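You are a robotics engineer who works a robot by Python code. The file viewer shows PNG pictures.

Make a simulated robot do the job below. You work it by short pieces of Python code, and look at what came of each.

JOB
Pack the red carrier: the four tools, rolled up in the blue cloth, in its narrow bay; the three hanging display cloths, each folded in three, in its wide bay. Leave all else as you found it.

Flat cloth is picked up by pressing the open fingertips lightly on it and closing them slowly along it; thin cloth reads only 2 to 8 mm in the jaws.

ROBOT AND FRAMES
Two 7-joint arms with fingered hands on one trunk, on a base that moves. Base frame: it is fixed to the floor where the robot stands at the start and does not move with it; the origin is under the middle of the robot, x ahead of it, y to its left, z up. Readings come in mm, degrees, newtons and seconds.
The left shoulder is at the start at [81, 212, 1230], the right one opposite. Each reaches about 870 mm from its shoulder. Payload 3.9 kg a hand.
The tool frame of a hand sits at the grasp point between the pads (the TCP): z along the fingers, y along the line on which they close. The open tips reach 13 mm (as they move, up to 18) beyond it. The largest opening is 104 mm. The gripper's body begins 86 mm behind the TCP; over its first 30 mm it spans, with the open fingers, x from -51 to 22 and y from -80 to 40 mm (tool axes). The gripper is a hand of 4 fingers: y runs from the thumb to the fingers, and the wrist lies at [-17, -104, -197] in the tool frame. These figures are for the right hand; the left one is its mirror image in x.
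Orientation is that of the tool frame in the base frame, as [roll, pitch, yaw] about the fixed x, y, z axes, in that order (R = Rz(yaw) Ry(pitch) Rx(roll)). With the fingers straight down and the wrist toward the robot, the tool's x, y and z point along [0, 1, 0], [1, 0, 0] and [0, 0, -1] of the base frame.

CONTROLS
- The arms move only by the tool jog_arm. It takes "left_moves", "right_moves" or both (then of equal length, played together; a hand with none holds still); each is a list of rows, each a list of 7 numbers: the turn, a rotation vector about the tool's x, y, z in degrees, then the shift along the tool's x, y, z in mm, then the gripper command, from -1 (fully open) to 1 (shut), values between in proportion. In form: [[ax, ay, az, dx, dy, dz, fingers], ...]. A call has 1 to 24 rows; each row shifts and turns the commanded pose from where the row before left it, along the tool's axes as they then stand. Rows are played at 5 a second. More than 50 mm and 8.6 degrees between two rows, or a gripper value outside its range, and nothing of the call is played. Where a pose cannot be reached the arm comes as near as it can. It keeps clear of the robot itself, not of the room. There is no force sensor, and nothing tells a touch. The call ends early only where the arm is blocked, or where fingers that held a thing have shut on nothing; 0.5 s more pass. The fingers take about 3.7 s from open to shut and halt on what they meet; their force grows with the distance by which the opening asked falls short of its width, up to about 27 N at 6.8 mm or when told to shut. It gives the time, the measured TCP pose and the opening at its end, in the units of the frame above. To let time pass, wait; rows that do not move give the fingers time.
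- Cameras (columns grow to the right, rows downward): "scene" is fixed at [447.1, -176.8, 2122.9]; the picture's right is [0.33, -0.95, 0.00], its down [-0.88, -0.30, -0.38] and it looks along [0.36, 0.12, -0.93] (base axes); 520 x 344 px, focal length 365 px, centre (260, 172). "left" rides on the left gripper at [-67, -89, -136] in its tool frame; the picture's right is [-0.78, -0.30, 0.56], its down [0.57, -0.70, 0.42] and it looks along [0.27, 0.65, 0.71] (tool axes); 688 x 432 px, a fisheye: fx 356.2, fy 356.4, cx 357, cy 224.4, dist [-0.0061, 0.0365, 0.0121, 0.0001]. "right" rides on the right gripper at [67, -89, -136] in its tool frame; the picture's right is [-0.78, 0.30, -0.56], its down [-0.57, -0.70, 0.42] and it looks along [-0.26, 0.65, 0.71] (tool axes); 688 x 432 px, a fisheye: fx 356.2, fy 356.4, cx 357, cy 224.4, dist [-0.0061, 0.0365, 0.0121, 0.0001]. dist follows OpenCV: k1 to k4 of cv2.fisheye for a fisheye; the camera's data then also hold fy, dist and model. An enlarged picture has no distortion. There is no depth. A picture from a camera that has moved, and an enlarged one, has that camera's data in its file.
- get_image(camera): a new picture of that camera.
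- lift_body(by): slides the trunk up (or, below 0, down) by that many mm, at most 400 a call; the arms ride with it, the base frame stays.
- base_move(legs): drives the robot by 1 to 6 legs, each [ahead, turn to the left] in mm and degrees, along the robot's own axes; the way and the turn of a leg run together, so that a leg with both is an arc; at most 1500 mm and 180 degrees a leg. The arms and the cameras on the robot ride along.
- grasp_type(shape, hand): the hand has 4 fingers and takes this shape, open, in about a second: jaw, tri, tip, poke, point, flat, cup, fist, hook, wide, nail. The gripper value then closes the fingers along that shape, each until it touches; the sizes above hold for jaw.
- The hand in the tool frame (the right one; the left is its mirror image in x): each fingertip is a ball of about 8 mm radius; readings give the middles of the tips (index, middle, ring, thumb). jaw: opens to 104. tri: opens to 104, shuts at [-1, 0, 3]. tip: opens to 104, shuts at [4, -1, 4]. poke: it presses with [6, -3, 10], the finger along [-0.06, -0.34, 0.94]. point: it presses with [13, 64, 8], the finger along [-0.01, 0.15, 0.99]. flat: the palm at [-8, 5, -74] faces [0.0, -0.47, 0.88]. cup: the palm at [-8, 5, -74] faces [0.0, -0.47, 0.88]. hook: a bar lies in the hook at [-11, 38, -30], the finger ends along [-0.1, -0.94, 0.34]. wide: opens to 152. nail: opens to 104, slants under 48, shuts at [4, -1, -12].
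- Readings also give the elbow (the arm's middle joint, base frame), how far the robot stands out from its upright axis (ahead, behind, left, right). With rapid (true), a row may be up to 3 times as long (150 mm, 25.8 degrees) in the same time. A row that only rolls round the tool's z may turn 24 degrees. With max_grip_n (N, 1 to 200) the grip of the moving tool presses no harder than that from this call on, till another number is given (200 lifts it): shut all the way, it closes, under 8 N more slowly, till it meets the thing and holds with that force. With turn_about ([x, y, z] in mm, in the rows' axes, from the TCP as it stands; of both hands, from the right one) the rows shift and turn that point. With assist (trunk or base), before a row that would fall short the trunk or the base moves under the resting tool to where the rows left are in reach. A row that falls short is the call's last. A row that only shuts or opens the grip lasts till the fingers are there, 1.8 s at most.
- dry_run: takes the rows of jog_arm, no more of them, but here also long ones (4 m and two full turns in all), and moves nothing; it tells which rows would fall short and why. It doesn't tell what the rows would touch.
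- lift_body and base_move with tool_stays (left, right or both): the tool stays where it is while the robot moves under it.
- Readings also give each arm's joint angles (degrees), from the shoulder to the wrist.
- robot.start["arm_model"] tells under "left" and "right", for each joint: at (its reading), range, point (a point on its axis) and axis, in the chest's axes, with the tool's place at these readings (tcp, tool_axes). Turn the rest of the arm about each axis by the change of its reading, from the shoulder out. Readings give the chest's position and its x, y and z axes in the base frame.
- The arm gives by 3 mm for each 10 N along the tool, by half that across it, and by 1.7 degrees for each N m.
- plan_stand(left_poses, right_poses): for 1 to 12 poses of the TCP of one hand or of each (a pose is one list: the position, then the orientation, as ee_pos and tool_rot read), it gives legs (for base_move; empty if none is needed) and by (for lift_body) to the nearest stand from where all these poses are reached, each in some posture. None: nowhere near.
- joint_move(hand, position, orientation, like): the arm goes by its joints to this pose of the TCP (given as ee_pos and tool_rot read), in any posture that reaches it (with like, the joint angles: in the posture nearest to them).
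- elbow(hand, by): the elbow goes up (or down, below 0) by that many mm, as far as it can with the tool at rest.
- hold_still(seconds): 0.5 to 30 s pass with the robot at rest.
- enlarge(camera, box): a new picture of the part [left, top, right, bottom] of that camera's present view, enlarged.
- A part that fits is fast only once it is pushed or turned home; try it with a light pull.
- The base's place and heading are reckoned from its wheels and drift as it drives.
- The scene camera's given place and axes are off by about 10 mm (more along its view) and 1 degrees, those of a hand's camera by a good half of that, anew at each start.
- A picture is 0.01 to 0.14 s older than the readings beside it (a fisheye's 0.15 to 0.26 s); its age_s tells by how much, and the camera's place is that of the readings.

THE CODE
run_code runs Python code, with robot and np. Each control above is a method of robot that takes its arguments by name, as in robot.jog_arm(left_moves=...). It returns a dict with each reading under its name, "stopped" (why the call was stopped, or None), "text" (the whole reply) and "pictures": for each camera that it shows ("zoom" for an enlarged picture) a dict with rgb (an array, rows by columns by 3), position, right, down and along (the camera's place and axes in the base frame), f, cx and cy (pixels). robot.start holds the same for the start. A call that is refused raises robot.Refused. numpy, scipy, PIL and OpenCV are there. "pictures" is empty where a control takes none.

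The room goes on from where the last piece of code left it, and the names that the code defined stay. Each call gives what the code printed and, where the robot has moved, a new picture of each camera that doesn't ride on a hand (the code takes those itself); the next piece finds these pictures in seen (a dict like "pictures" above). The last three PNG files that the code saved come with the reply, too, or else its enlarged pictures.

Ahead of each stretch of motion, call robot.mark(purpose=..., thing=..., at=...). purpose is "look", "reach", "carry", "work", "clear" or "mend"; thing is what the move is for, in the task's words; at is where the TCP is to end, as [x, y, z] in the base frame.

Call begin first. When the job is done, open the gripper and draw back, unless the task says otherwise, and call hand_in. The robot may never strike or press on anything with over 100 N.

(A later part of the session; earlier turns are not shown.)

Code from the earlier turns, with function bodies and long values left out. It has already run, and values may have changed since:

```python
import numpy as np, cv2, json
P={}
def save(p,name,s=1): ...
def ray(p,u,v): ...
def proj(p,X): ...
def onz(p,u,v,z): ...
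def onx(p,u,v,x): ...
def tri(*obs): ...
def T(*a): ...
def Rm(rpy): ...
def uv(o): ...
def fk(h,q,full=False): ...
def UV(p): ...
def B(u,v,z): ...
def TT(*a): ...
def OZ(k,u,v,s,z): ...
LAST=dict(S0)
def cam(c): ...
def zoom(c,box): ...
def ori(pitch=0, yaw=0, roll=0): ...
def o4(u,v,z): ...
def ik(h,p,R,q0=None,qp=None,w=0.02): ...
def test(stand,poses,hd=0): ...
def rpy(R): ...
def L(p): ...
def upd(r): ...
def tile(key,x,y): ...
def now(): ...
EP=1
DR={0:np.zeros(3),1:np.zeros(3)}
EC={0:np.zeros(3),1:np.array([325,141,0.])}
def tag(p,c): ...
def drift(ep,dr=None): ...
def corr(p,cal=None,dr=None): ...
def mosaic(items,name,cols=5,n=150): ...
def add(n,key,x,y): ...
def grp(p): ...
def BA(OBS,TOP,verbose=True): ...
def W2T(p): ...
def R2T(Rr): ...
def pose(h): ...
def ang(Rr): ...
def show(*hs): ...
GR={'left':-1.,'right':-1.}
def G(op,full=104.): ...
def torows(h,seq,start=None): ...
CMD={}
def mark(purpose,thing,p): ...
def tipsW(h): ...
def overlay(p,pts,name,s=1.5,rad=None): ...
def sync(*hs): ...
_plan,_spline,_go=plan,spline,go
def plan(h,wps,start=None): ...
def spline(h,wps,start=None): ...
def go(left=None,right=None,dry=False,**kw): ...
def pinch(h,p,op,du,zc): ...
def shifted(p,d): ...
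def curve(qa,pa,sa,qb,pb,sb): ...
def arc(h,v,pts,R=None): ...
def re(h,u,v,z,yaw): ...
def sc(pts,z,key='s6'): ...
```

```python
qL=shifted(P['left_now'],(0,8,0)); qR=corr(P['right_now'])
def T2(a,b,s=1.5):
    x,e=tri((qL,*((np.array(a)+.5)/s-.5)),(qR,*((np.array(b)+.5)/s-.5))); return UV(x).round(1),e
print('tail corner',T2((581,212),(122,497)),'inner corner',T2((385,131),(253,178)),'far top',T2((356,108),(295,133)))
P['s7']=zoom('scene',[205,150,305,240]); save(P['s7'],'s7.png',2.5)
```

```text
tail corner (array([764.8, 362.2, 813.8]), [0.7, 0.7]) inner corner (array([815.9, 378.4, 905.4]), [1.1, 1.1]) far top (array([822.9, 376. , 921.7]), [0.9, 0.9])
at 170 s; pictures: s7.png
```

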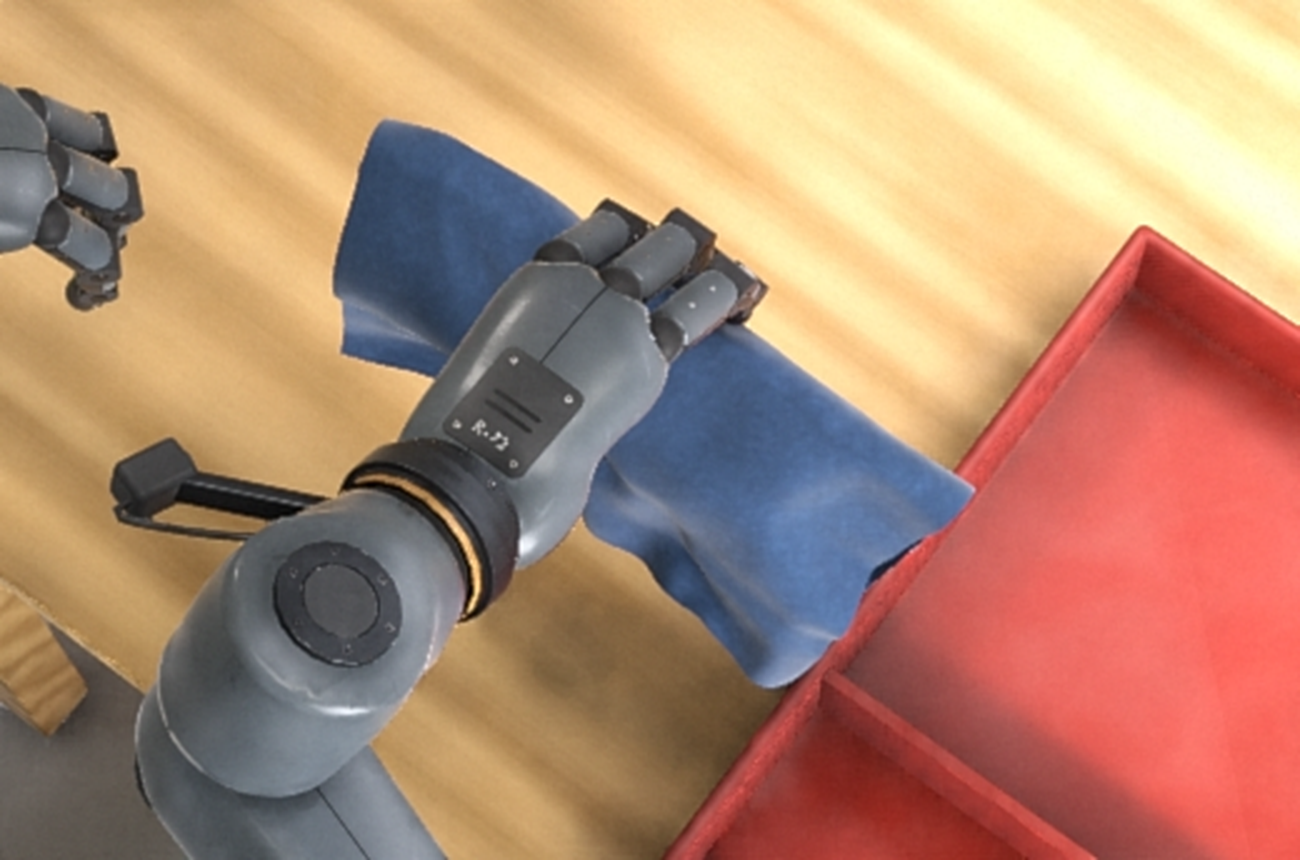

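```python
sr=spline('right',[((825,150,908),ori(25,0),None,4),((835,-12,900),None,None,6),((828,-16,853),None,None,4)])
sl=spline('left',[((705,440,860),None,None,3),((730,235,880),ori(0,-35),None,11)])
go(sl,sr,dry=True); go(sl,sr)
now(); save(P['right_now'],'right.png',1.5); save(P['left_now'],'left.png',1.5)
```

```text
left 14 rows; max step 24.9 0.5
right 14 rows; max step 34.8 0.0
every row is in reach
left fingertips at the last pose, as now bent (base frame): [[780.0, -31.0, 876.0], [797.0, -19.0, 876.0], [814.0, -6.0, 880.0], [751.0, 24.0, 877.0]]
right fingertips at the last pose, as now bent (base frame): [[821.0, -271.0, 864.0], [815.0, -291.0, 865.0], [811.0, -313.0, 871.0], [753.0, -260.0, 834.0]]
left off [0.4 0.4 0. ] left uvz [730.4 235.4 880. ] pitch,yaw,roll [ -0.2 -35.   -0.3] open 44.4 tips [[-9.7, 31.5, 4.0], [11.1, 31.3, 4.5], [32.7, 31.1, -0.1], [-0.1, -30.6, 2.8]] q [ 24.  35. -51. 126.  22. -77.  35.] t 173.5
right off [ 0.4  0.7 -0.7] right uvz [828.4 -15.3 852.3] pitch,yaw,roll [25.  -0.1  0.1] open 57.7 tips [[10.1, 36.1, 2.4], [-11.7, 36.4, 3.8], [-33.1, 40.9, 0.4], [-0.5, -39.4, 2.7]] q [  3.  60. -39. 116. -17. -43.  80.] t 173.5
at 174 s; pictures: scene, right.png, left.png
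```

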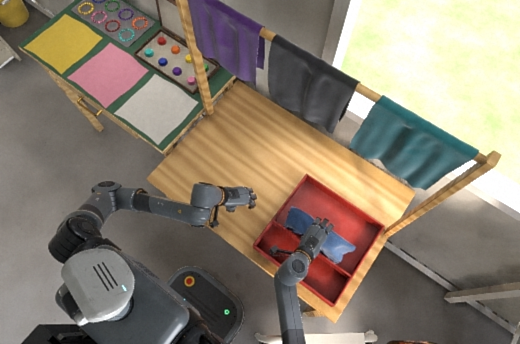

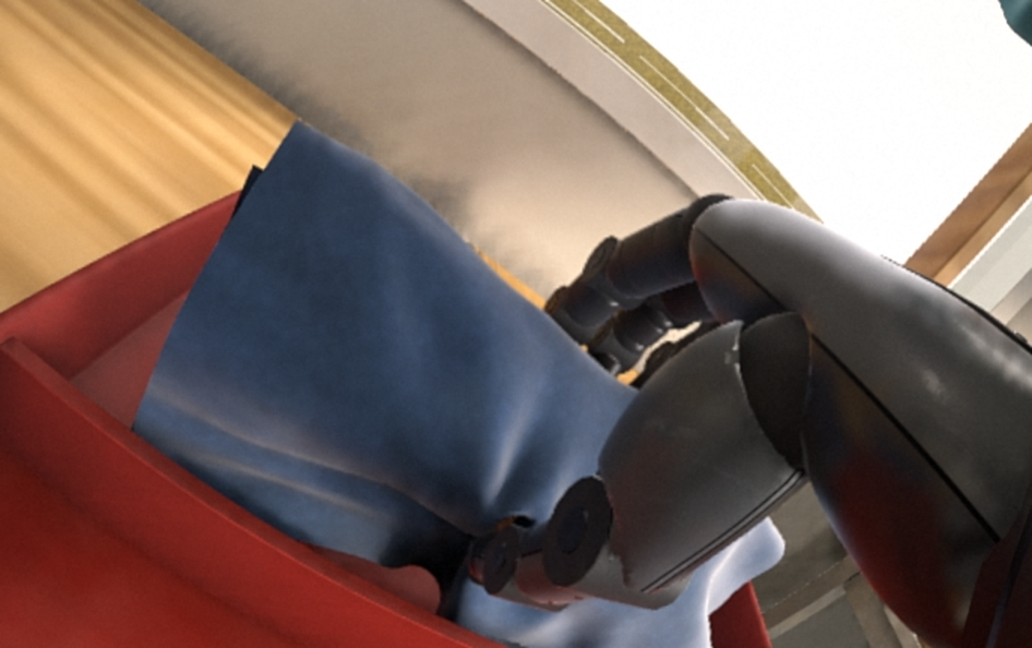

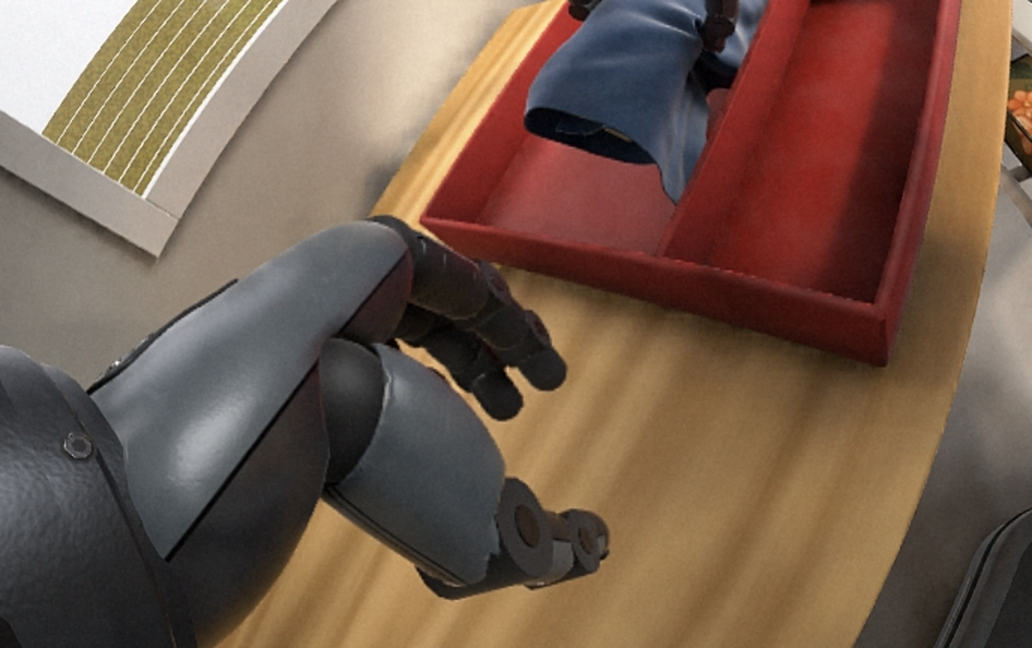

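```python
P['s8']=zoom('scene',[255,190,385,305]); save(P['s8'],'s8.png',2.5)
P['l44']=zoom('left',[330,0,530,160]); save(P['l44'],'l44.png',1.5)
print('div top R',[OZ('right_now',u,v,1.5,812) for u,v in [(14,337),(135,430),(300,545),(450,623)]])
print('L',[OZ('left_now',u,v,1.5,z) for u,v,z in [(882,318,814),(876,303,814),(660,255,812),(420,216,814)]])
```

```text
div top R [array([778.7, 129.7, 812. ]), array([779.5,  86.7, 812. ]), array([777.8,  33.7, 812. ]), array([777.4, -14.2, 812. ])]
L [array([654.2, 131.4, 814. ]), array([658.5, 125.5, 814. ]), array([770.4, 125. , 812. ]), array([994.7, 128. , 814. ])]
at 174 s; pictures: s8.png, l44.png
```

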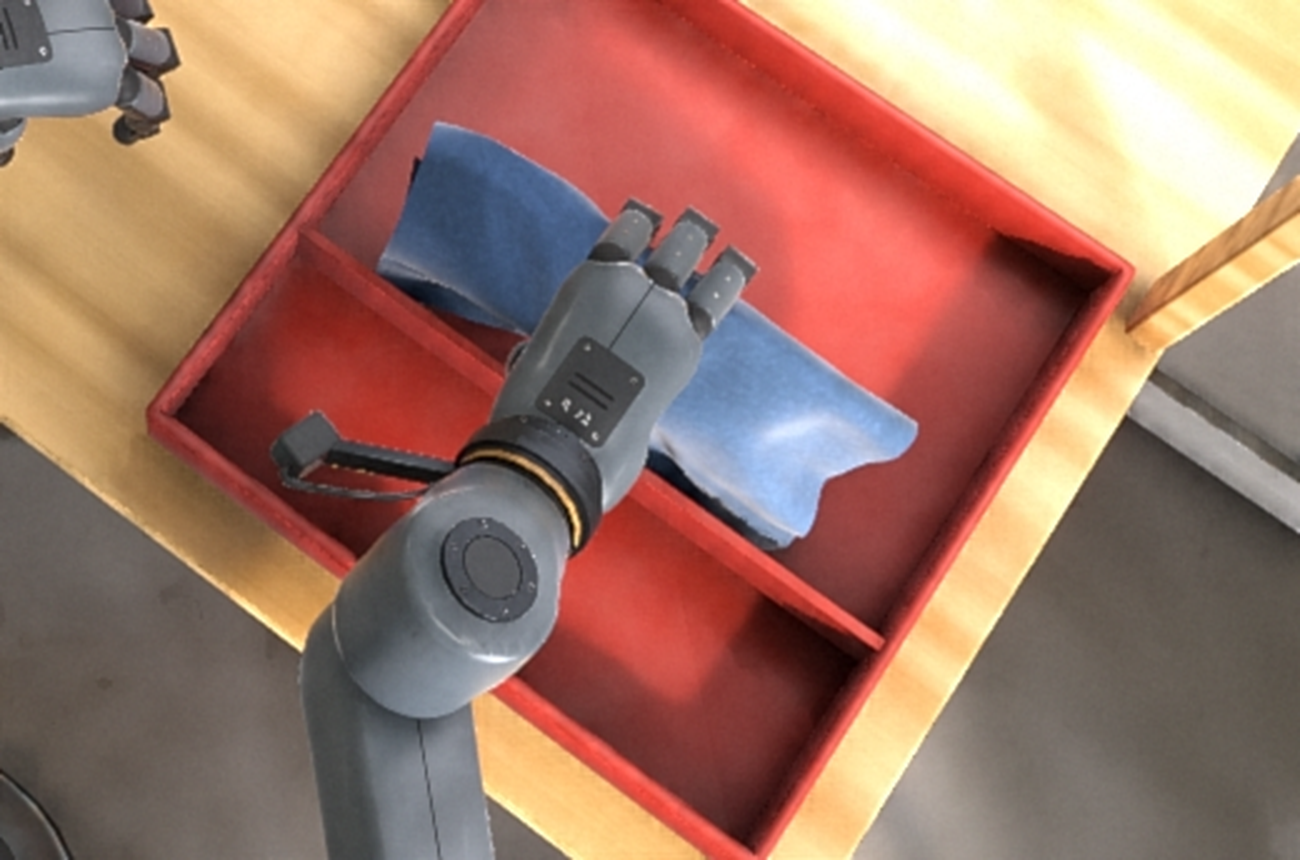

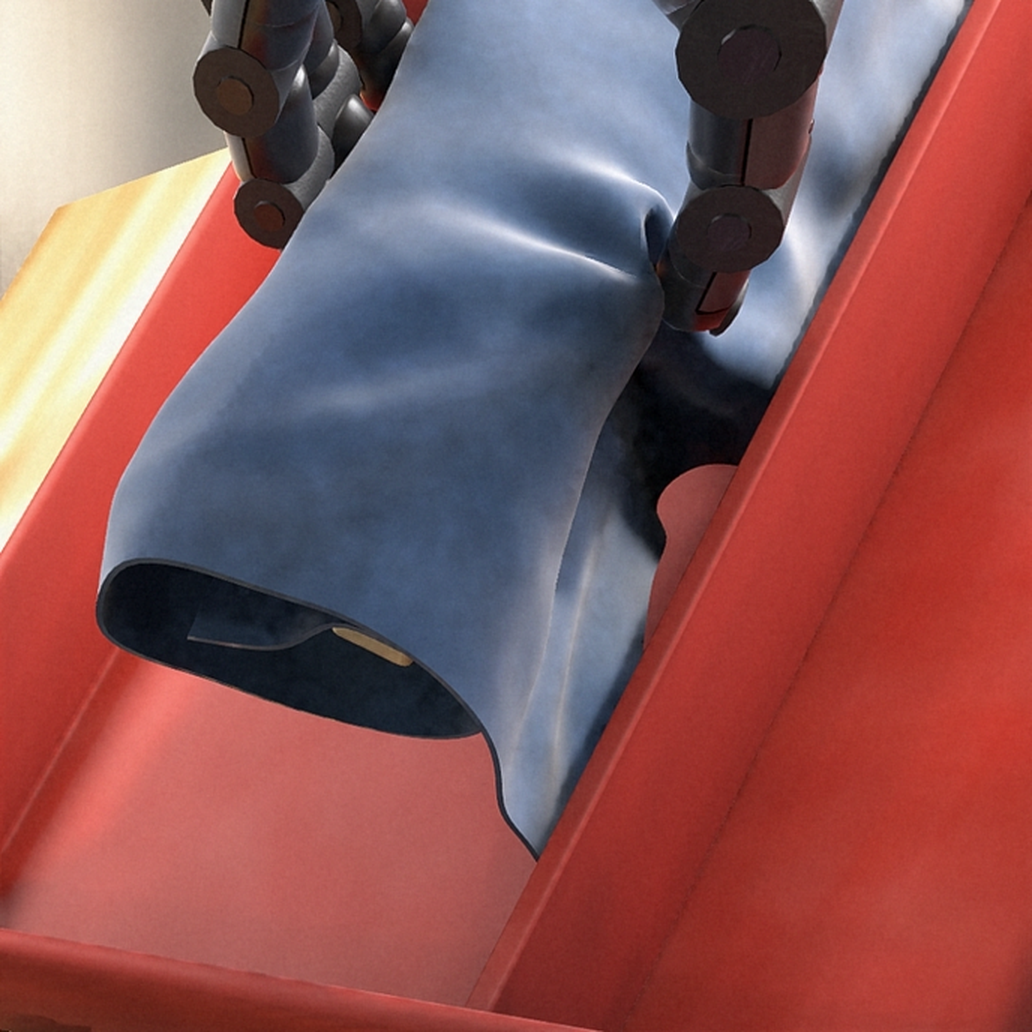

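```python
go(right=spline('right',[((790,-19,851),None,None,3),((756,-22,846),None,None,3),((738,-22,836),None,None,3)]))
now(); save(P['right_now'],'right.png',1.5)
P['s8']=zoom('scene',[245,195,375,310]); save(P['s8'],'s8.png',2.5)
P['l44']=zoom('left',[400,0,650,220]); save(P['l44'],'l44.png',1.5)
```

```text
right off [ 0.9  0.5 -0.1] right uvz [738.9 -21.5 835.9] pitch,yaw,roll [25.1 -0.2  0.1] open 57.7 tips [[10.1, 36.1, 2.4], [-11.7, 36.4, 3.8], [-33.1, 40.9, 0.4], [-0.5, -39.4, 2.7]] q [-16.  64. -34. 125. -32. -42.  89.] t 175.7
at 176 s; pictures: scene, right.png, s8.png, l44.png
```

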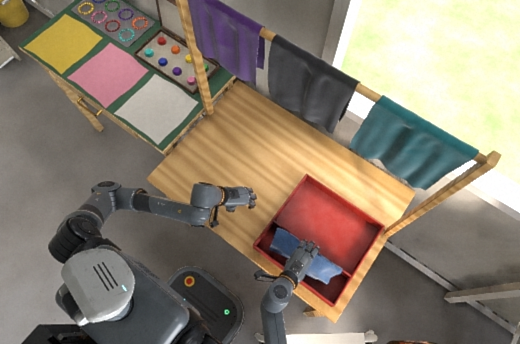

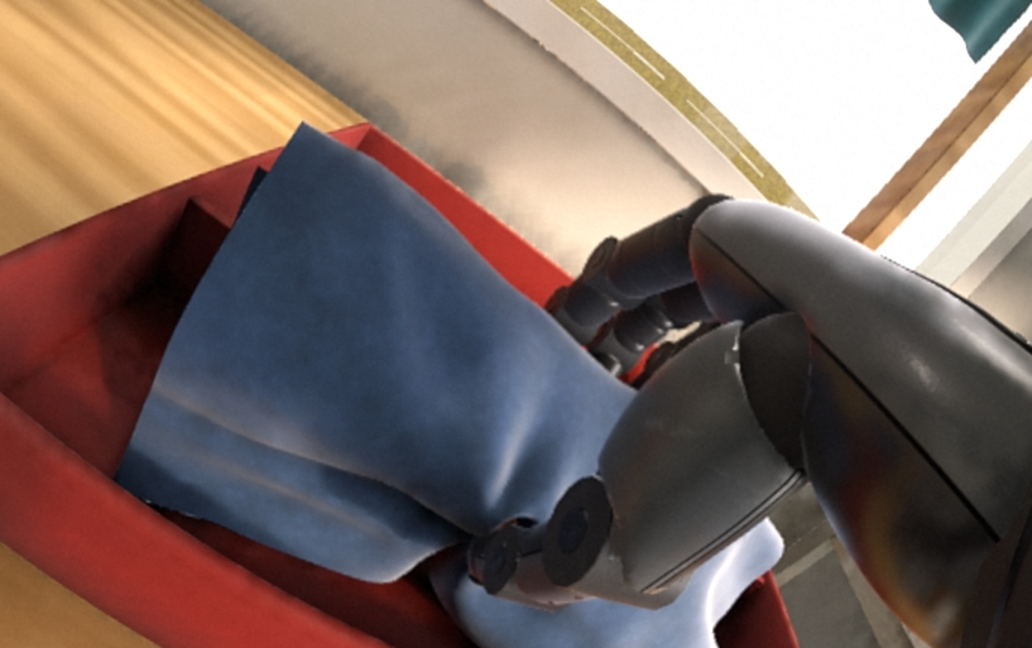

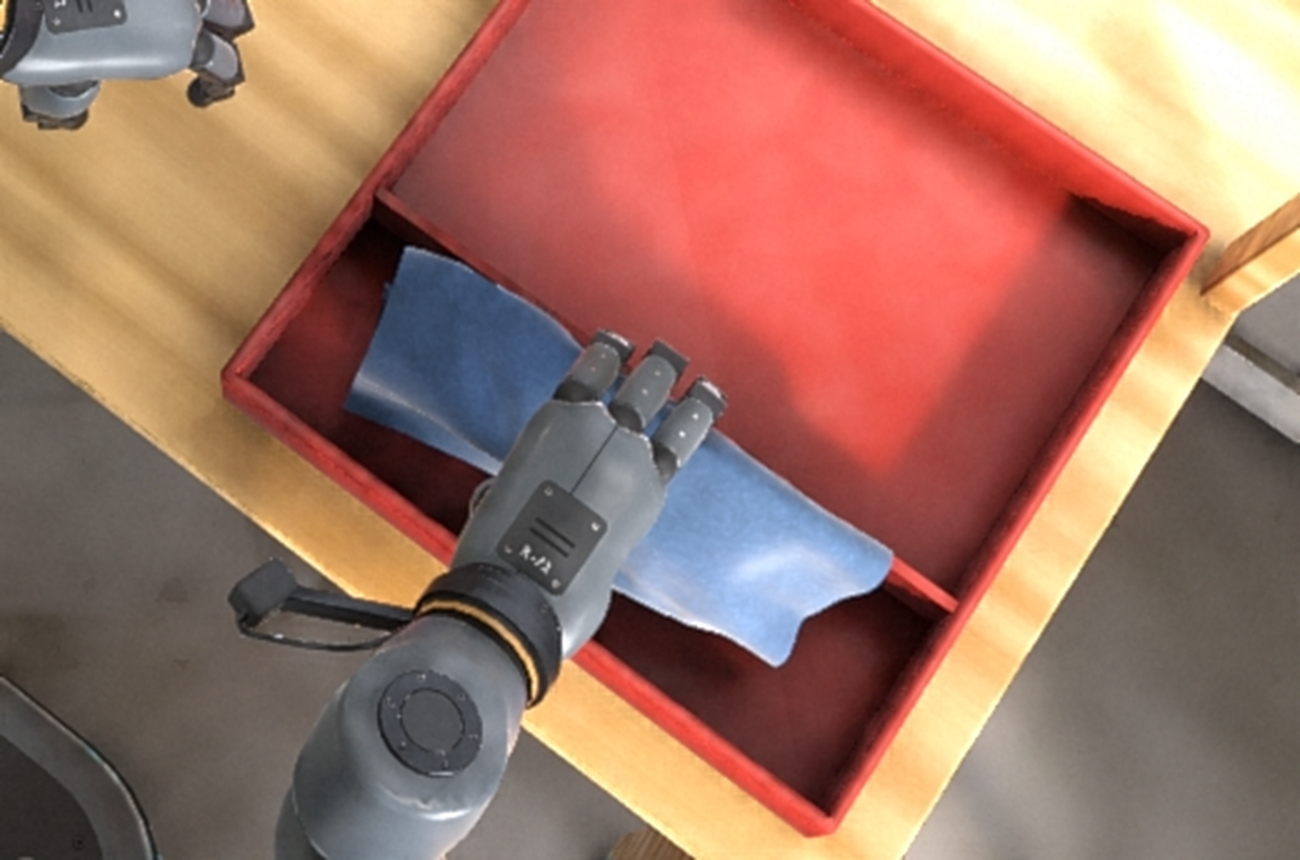

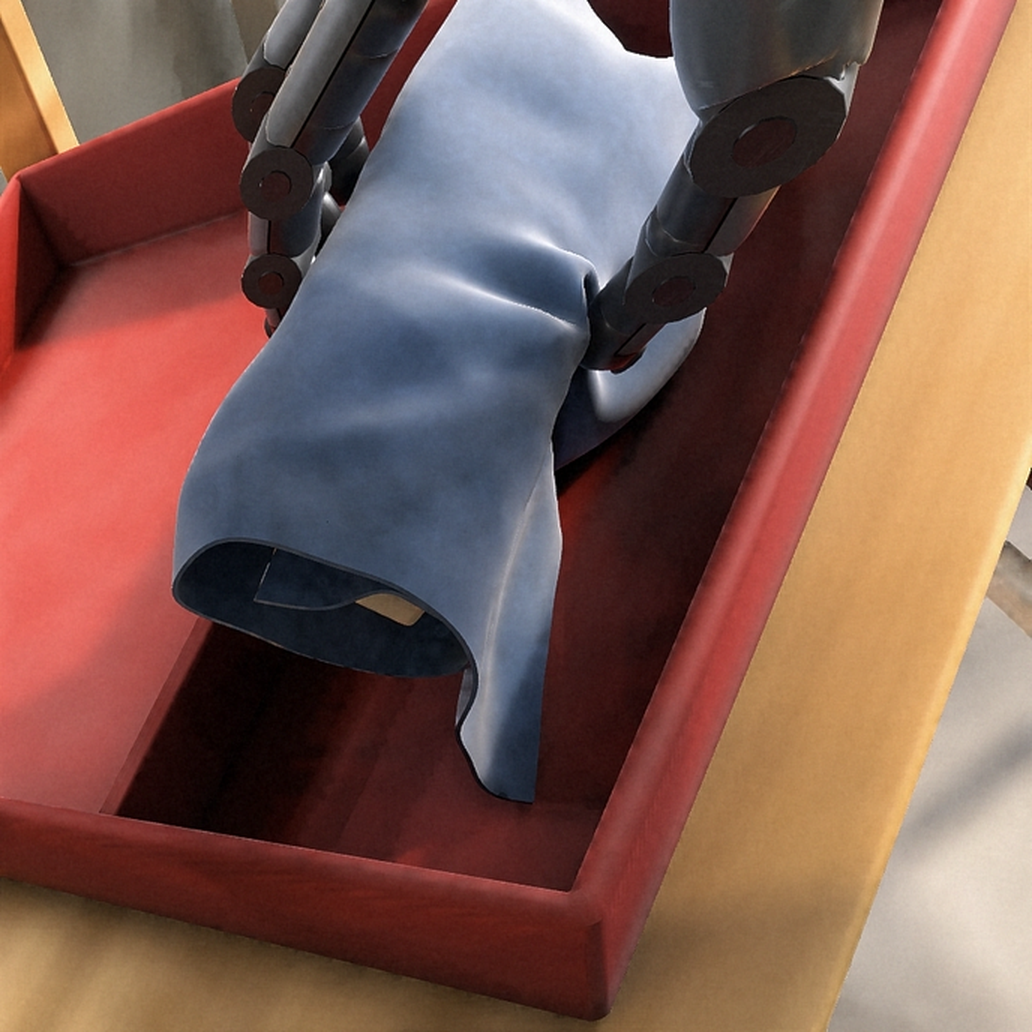

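```python
def OV(k,u,v,s,vv):
    q=corr(P[k]); o,d=ray(q,*uv((k,u,v,s))); o=UV(o); d=UV(d); return (o+d*(vv-o[1])/d[1]).round(1)
for n,u,v in [('far apex',173,590),('bottom',300,655),('low',420,676),('junction',470,660),('near top',440,610),('top',300,548),('tail mid',460,735),('tail crease',490,790),('tip',532,801)]:
    print(n,OV('l44',u,v,1.5,88),OV('l44',u,v,1.5,75))
for n,u,v in [('thumb tip',612,345),('IP',672,290),('IP out',726,285),('MCP',765,140),('MCP out',845,110),('idx DIP',268,290),('idx PIP',275,182)]: print(n,OV('l44',u,v,1.5,-20))
print('wall',OZ('l44',590,890,1.5,814),OZ('l44',572,890,1.5,814),OZ('l44',608,915,1.5,814),'div',OZ('l44',103,812,1.5,812),OZ('l44',118,812,1.5,812))
```

```text
far apex [750.3  88.  859.3] [761.9  75.  844.6]
bottom [724.9  88.  836.9] [734.1  75.  820.1]
low [699.  88. 831.] [706.   75.  813.7]
junction [688.4  88.  837.2] [694.3  75.  820.4]
near top [692.4  88.  852.5] [698.7  75.  837.1]
top [716.8  88.  871. ] [725.3  75.  857.3]
tail mid [693.1  88.  809.6] [699.4  75.  790.4]
tail crease [688.5  88.  787.1] [694.5  75.  765.8]
tip [679.6  88.  784.4] [684.7  75.  762.8]
thumb tip [694.9 -20.  819.8]
IP [683.6 -20.  831.6]
IP out [673.9 -20.  830.4]
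MCP [670.1 -20.  860.1]
MCP out [658.9 -20.  861.9]
idx DIP [773.8 -20.  853.7]
idx PIP [764.8 -20.  880.5]
wall [656.6 124.4 814. ] [659.4 125.  814. ] [652.2 129.1 814. ] div [772.8 124.9 812. ] [768.2 124.1 812. ]
at 176 s; pictures: none, as the robot has not moved
```

```python
mark('mend','the rolled tools',(730,-22,822))
seq=spline('right',[((742,-22,885),ori(27,0),None,3),((778,-22,912),ori(30,0),None,2),((822,-22,895),None,None,2),((826,-22,856),None,None,3),
 ((806,-22,851),None,None,2),((785,-22,845),ori(35,0),None,2),((766,-22,832),None,None,2),((752,-22,825),None,None,2)])
go(right=seq,dry=True); go(right=seq)
now(); save(P['right_now'],'right.png',1.5)
P['l44']=zoom('left',[400,0,650,220]); save(P['l44'],'l44.png',1.5)
```

```text
right 18 rows; max step 27.0 2.5
every row is in reach
right fingertips at the last pose, as now bent (base frame): [[744.0, -252.0, 843.0], [739.0, -272.0, 843.0], [734.0, -294.0, 849.0], [682.0, -242.0, 800.0]]
right off [ 1.2 -0.1 -0.3] right uvz [753.2 -22.1 824.7] pitch,yaw,roll [35.1 -0.1  0. ] open 57.7 tips [[10.3, 36.0, 4.6], [-11.4, 36.1, 4.4], [-33.1, 40.9, 0.4], [-0.5, -39.3, 2.8]] q [-20.  52. -29. 115. -56. -32. 100.] t 179.8
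at 180 s; pictures: scene, right.png, l44.png
```

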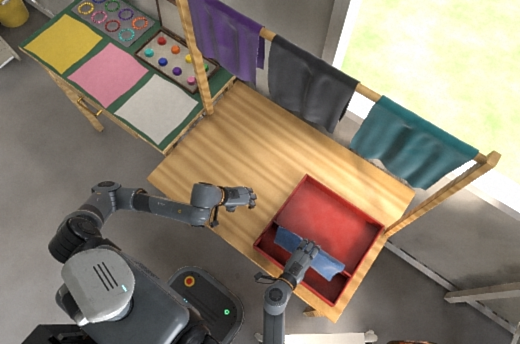

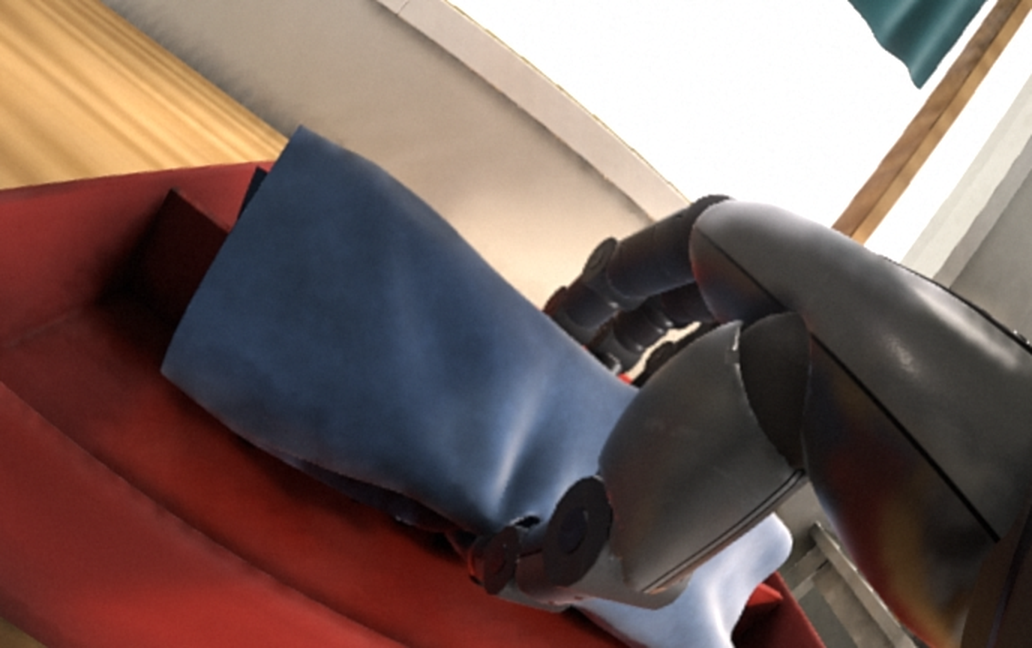

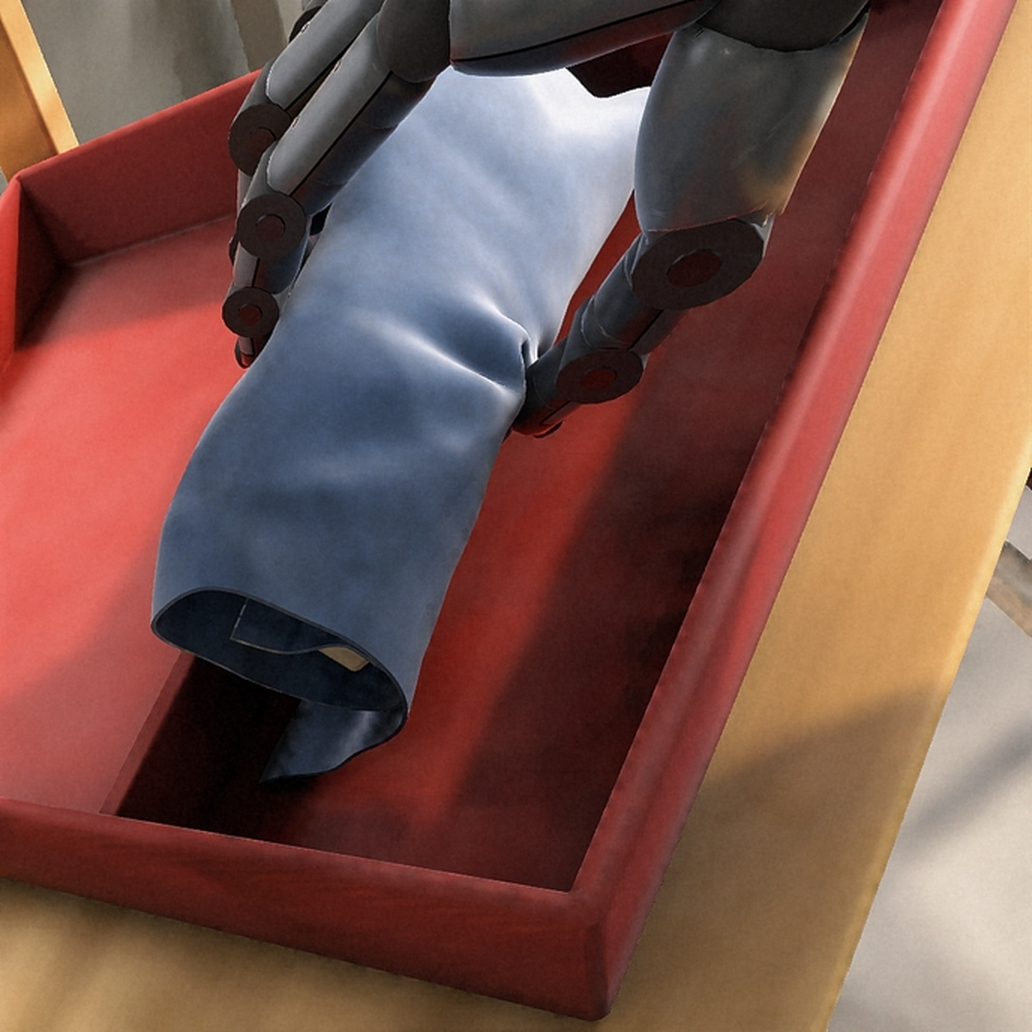

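```python
import inspect
show()
now()
zoom('left',[400,0,650,220])
zoom('scene',[245,195,375,310])
```

```text
left uvz [730.4 235.2 880.1] pitch,yaw,roll [ -0.2 -35.   -0.3] open 44.4 tips [[-9.7, 31.5, 4.0], [11.1, 31.3, 4.5], [32.7, 31.1, -0.1], [-0.1, -30.6, 2.8]] q [ 24.  35. -51. 126.  22. -77.  35.] t 179.8
right uvz [753.2 -22.1 824.7] pitch,yaw,roll [35.1 -0.1  0. ] open 57.7 tips [[10.3, 36.0, 4.6], [-11.4, 36.1, 4.4], [-33.1, 40.9, 0.4], [-0.5, -39.3, 2.8]] q [-20.  52. -29. 115. -56. -32. 100.] t 179.8
at 180 s; pictures: 403_zoom.png, 404_zoom.png
```

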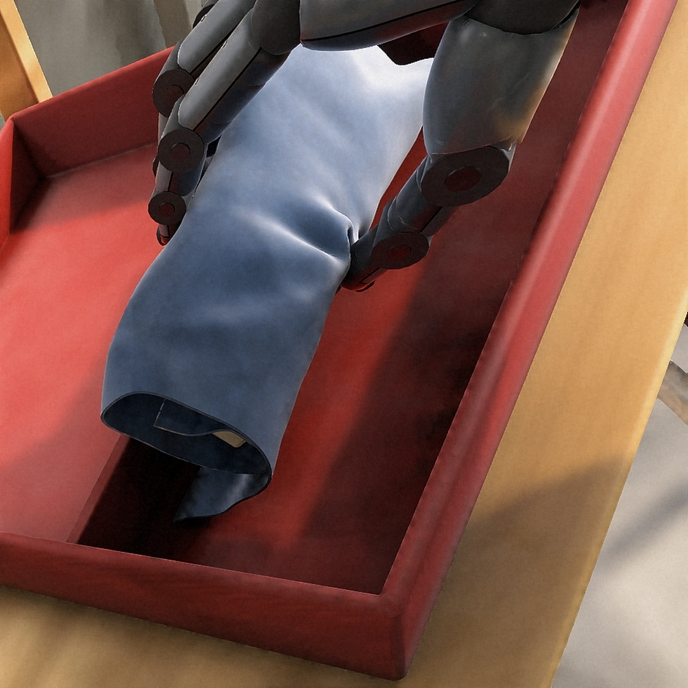

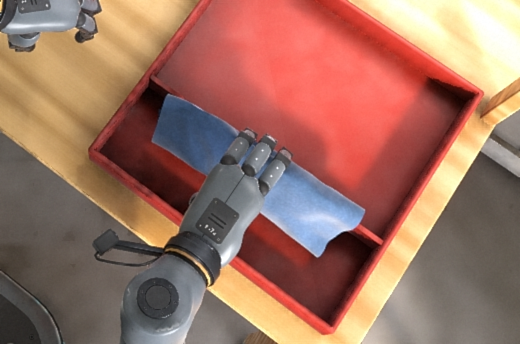

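```python
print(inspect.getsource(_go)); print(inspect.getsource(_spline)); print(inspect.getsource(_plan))
print(CMD['right'][0], GR)
rows=spline('right',[((738,-22,823),ori(30),None,2),((730,-22,822),ori(22),None,2),((724,-22,816),ori(10),None,3),((722,-22,810),ori(3),None,2)])
print(np.round(rows,1))
mark('carry','the tool roll',(722,-22,810))
go(right=rows)
zoom('left',[400,0,650,220])
zoom('scene',[245,195,375,310])
```

```text
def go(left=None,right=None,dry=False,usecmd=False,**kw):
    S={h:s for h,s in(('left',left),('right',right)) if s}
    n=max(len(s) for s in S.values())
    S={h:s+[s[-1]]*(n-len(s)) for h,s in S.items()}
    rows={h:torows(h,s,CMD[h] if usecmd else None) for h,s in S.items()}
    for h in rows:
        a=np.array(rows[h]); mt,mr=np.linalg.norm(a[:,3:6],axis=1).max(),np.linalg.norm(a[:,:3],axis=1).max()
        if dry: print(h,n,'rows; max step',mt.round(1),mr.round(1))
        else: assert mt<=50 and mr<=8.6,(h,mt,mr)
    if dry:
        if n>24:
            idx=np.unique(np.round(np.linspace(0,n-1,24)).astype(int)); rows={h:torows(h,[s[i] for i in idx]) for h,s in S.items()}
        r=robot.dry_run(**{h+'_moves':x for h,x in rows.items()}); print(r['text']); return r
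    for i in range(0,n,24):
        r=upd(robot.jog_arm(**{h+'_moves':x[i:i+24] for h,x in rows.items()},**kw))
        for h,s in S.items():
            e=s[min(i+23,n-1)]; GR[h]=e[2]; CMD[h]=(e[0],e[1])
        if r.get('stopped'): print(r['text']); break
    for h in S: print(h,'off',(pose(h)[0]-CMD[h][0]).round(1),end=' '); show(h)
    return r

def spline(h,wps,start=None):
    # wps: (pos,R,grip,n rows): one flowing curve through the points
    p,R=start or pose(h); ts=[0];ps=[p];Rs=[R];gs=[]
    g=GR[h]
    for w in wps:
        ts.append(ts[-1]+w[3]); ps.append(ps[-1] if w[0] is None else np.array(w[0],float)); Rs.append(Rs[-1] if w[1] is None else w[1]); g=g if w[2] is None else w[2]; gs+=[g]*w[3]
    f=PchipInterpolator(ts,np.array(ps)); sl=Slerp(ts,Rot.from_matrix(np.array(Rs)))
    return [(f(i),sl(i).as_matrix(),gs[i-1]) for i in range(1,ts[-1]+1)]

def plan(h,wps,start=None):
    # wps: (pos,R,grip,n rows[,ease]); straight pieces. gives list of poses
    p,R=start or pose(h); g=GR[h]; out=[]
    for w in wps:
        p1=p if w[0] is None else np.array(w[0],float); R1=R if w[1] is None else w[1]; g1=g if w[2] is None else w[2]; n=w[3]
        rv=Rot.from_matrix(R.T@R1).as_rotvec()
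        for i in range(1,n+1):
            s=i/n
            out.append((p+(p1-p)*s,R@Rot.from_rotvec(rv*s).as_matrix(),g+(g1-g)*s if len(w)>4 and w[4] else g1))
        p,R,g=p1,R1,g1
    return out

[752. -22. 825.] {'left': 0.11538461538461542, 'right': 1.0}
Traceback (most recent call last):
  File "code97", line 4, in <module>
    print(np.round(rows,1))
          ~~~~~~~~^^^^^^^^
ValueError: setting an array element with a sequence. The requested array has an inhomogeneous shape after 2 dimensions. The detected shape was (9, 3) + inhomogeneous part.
at 180 s; pictures: none, as the robot has not moved
```

```python
mark('carry','the tool roll',(722,-22,810))
go(right=rows)
zoom('left',[400,0,650,220])
zoom('scene',[245,195,375,310])
```

```text
right off [ 1.3 -0.1 -0.7] right uvz [723.3 -22.1 809.3] pitch,yaw,roll [2.6 0.1 0.1] open 57.0 tips [[10.3, 36.0, 4.6], [-11.4, 36.1, 4.4], [-33.1, 40.9, 0.4], [-0.5, -39.3, 2.8]] q [ -1.  73. -42. 130.   8. -53.  72.] t 182.1
at 182 s; pictures: scene, 406_zoom.png, 407_zoom.png
```

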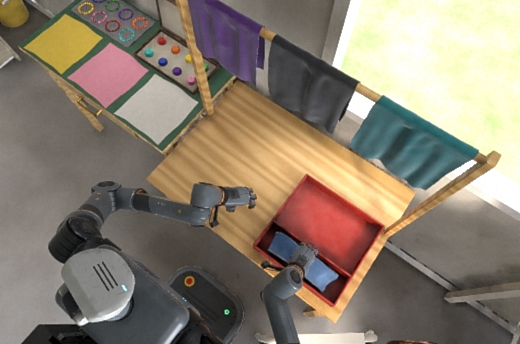

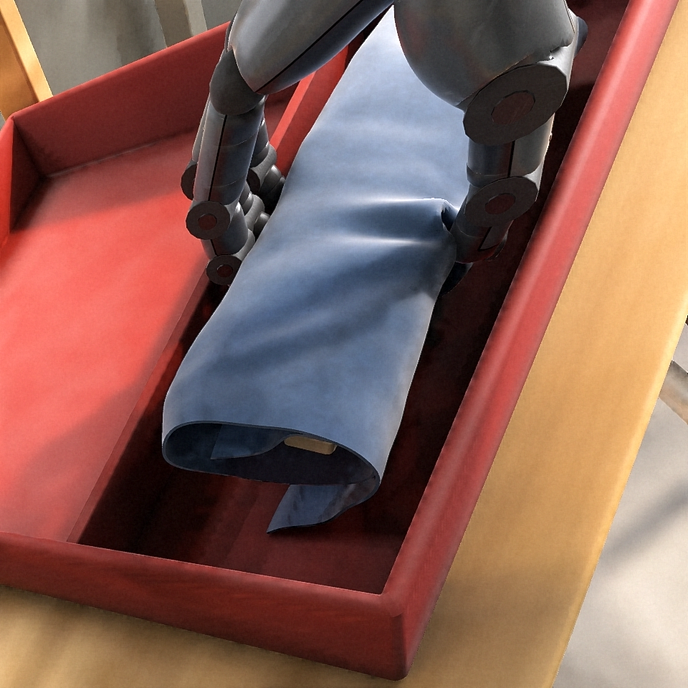

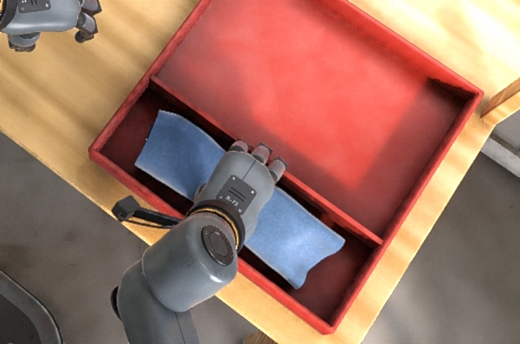

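```python
P['zl']=zoom('left',[400,0,650,220])
P['zs']=zoom('scene',[245,195,375,310])
for nm,(a,b) in dict(far=(164,447),near=(381,482),bot=(280,478),top=(250,423),tailtip=(268,532),tailb=(340,512),stick=(310,444)).items():
    print(nm,[OV('zl',a,b,1,vv) for vv in (100,110)])
print(TT(('zl',164,447,1),('zs',160,110,1)), TT(('zl',381,482,1),('zs',135,164,1)))
P['zr']=cam('right'); save(P['zr'],'r.png',1.5)
```

```text
far [array([730.5, 100. , 846. ]), array([722.3, 110. , 859.4])]
near [array([666.6, 100. , 834.5]), array([663.3, 110. , 848.8])]
bot [array([694.5, 100. , 832.8]), array([689. , 110. , 847.2])]
top [array([699.4, 100. , 859.5]), array([693.5, 110. , 871.9])]
tailtip [array([703.2, 100. , 798.2]), array([697.1, 110. , 815.3])]
tailb [array([678.3, 100. , 816.6]), array([674.1, 110. , 832.2])]
stick [array([683.9, 100. , 850.7]), array([679.2, 110. , 863.8])]
(array([740.9,  93.3, 835.6]), [4.0, 4.0]) (array([675.7,  82.9, 810.1]), [3.3, 3.3])
at 183 s; pictures: r.png
```

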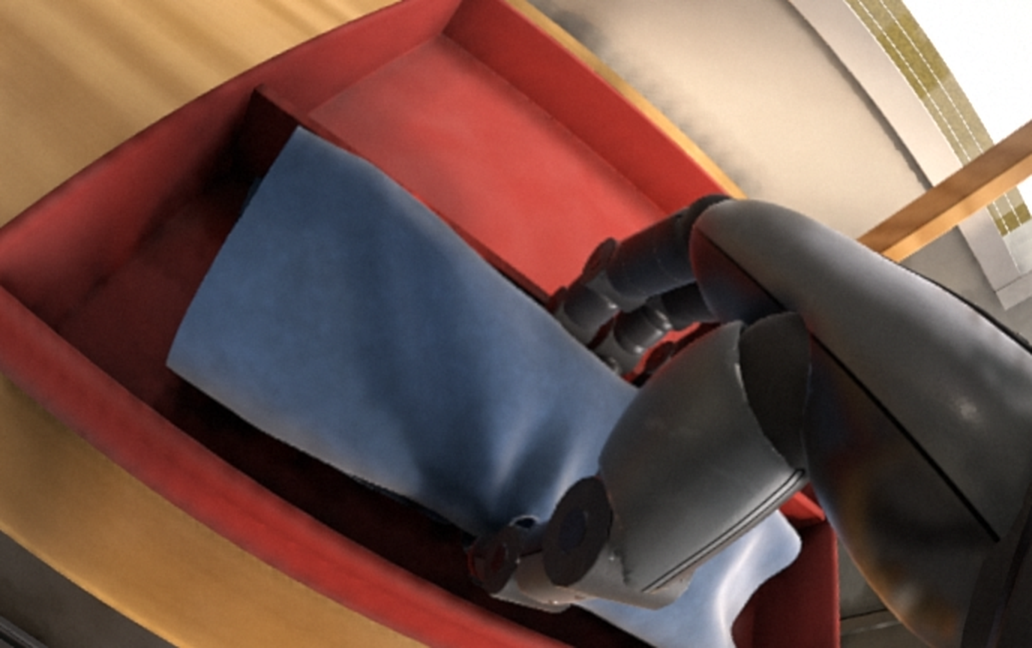

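```python
for nm,(a,b),vv in [('DIP',(222,268),-11),('DIPback',(206,270),-11),('PIP',(207,218),-11),('PIPback',(187,220),-11),('thD',(456,275),-20),('thDback',(472,275),-20),('thP',(497,207),-18),('thPback',(535,200),-18),('thM',(510,108),-14),('thMback',(572,90),-14)]:
    print(nm,OV('zl',a,b,1,vv))
for nm,(a,b) in dict(div1=(78,541),div2=(208,287),div3=(300,120),near1=(381,592),near2=(500,320),near3=(590,80)).items():
    print(nm,OZ('zl',a,b,1,812),OZ('zl',a,b,1,814))
z=zoom('left',[455,40,625,130]);P['zl2']=z
```

```text
DIP [758.8 -11.  822.6]
DIPback [765.7 -11.  822.8]
PIP [759.8 -11.  846.8]
PIPback [768.  -11.  847.7]
thD [679.7 -20.  797.4]
thDback [674.9 -20.  796.6]
thP [669.6 -18.  824.8]
thPback [660.1 -18.  825.1]
thM [668.5 -14.  859.6]
thMback [655.5 -14.  860.5]
div1 [768.4 124.  812. ] [767.1 125.1 814. ]
div2 [768.1 -13.2 812. ] [766.7 -10.8 814. ]
div3 [ 764.5 -114.   812. ] [ 763.2 -110.7  814. ]
near1 [659.9 123.7 812. ] [659.6 124.7 814. ]
near2 [658.5  18.5 812. ] [658.2  20.6 814. ]
near3 [661.3 -90.6 812. ] [660.9 -87.5 814. ]
at 183 s; pictures: 412_zoom.png
```

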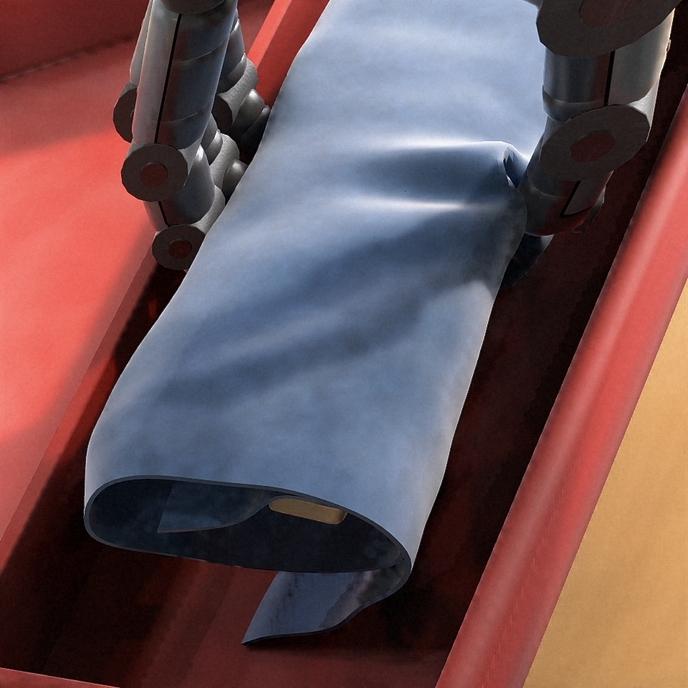

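```python
mark('clear','the tool roll',(721,-22,808))
go(right=plan('right',[((721,-22,808),ori(3),G(62),2),(None,None,G(68),3)]))
P['zl']=zoom('left',[400,0,650,220])
P['zs']=zoom('scene',[245,195,375,310])
```

```text
right off [ 1.2  0.1 -0.4] right uvz [722.2 -21.9 807.6] pitch,yaw,roll [2.9 0.1 0.1] open 68.5 tips [[10.9, 42.1, 4.0], [-10.3, 41.9, 4.1], [-32.6, 40.9, -0.1], [-0.8, -42.7, 3.3]] q [ -1.  72. -42. 129.   7. -53.  72.] t 184.2
at 184 s; pictures: scene, 414_zoom.png, 415_zoom.png
```

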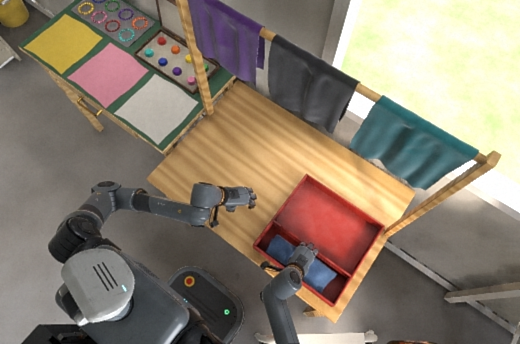

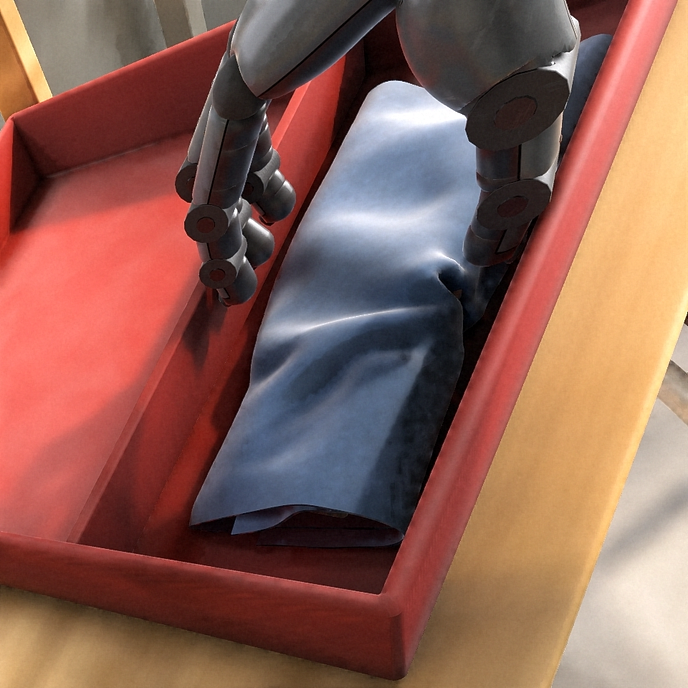

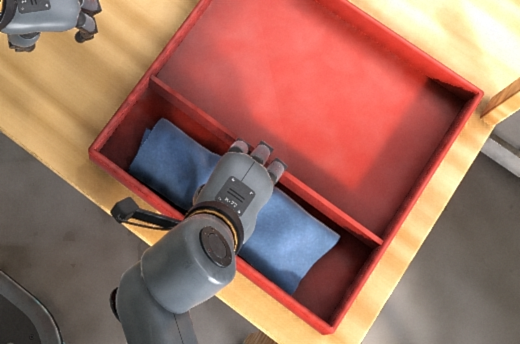

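```python
P['zl2']=zoom('left',[460,130,570,200])
P['zl3']=zoom('left',[520,60,600,130])
P['zr']=cam('right'); save(P['zr'],'r.png',1.5); save(P['zl2'],'a.png'); save(P['zl3'],'b.png')
```

```text
at 184 s; pictures: r.png, a.png, b.png
```

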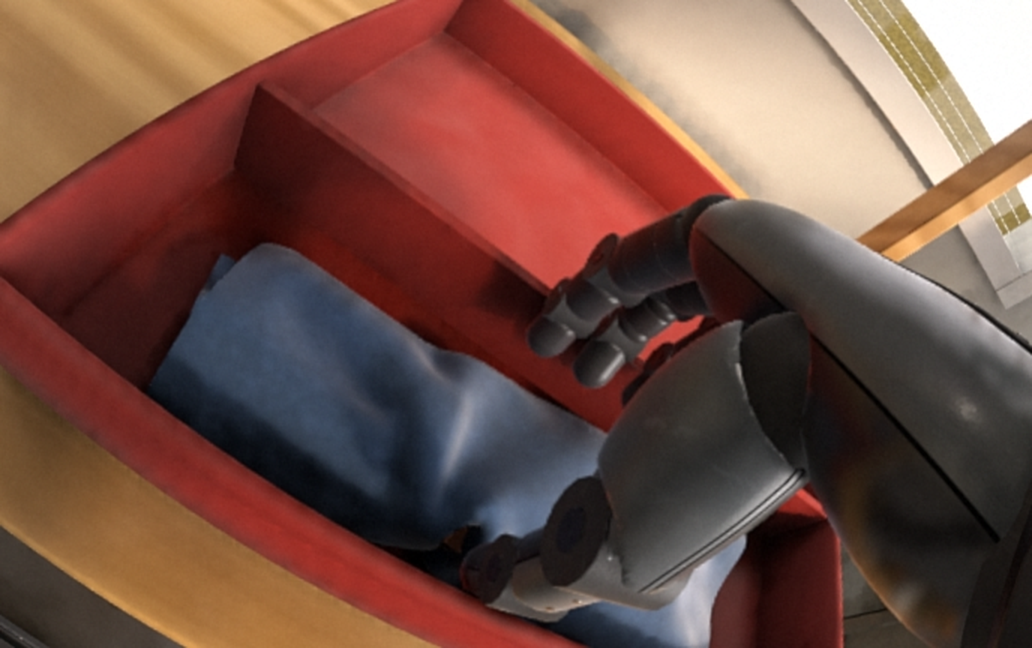

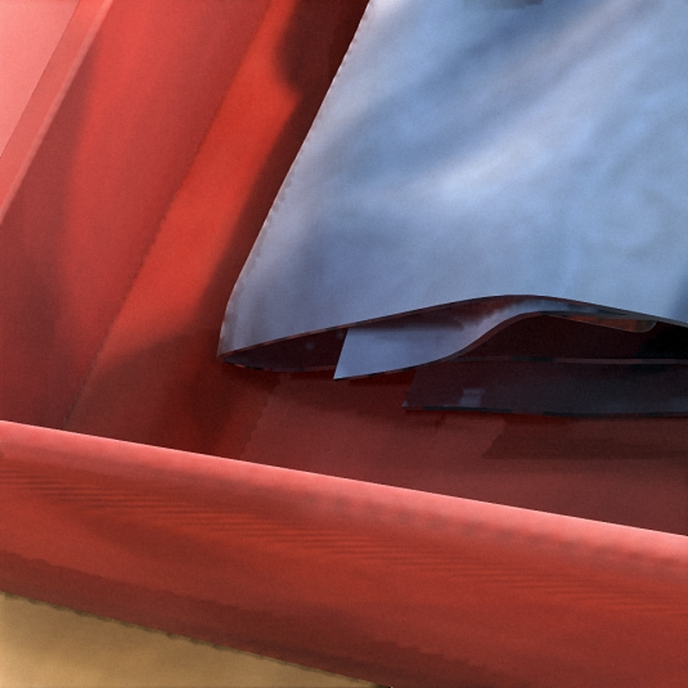

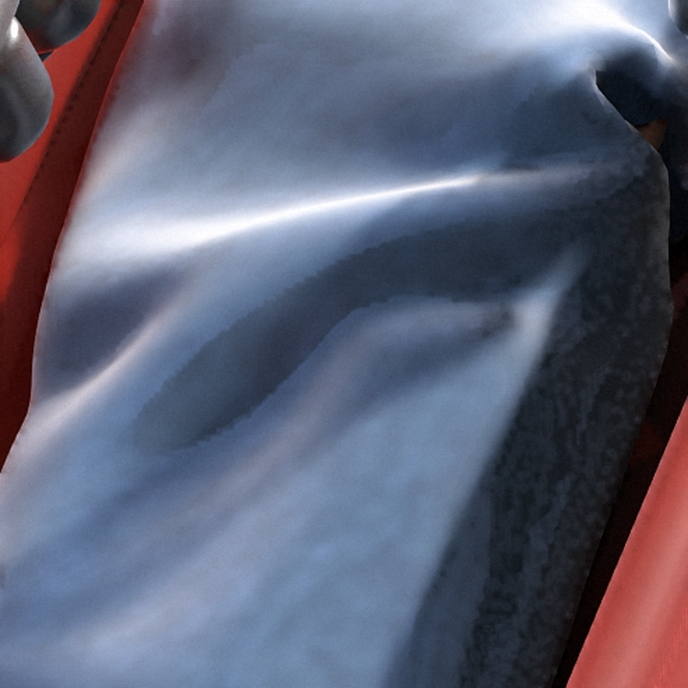

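```python
print(EP,DR,EC)
print(robot.dry_run(right_moves=[[0,0,0,0,0,-50,GR['right']]])['text'])
print([k for k in LAST])
print({k:LAST[k] for k in LAST if 'chest' in k or 'base' in k or 'stand' in k or 'elbow' in k})
```

```text
1 {0: array([0., 0., 0.]), 1: array([-2.43464813, -2.32365426,  0.0628827 ])} {0: array([0., 0., 0.]), 1: array([325., 141.,   0.])}
every row is in reach
right fingertips at the last pose, as now bent (base frame): [[723.0, -244.0, 856.0], [716.0, -265.0, 856.0], [708.0, -285.0, 860.0], [638.0, -228.0, 853.0]]
['stopped', 'text', 't', 'left_ee_pos', 'left_tool_rot', 'left_opening', 'left_shape', 'left_fingertips', 'left_joint angles', 'left_elbow', 'right_ee_pos', 'right_tool_rot', 'right_opening', 'right_shape', 'right_fingertips', 'right_joint angles', 'right_elbow', 'trunk travel left (down, up)', 'robot x, y, heading', 'stands out', 'chest position', 'chest axes', 'pictures', 'arm_model', "left joints allow a turn about the tool's z of", 'stopped in row 5 (left hand)', "right joints allow a turn about the tool's z of"]
{'left_elbow': [638.1, 418.1, 977.0], 'right_elbow': [257.8, -356.1, 1085.9], 'stands out': [540.0, 240.0, 440.0, 570.0], 'chest position': [326.2, 139.7, 1193.5], 'chest axes': [[0.9515, -0.3076, -0.0001], [0.3076, 0.9515, 0.0001], [0.0001, -0.0001, 1.0]]}
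at 184 s; pictures: scene
```

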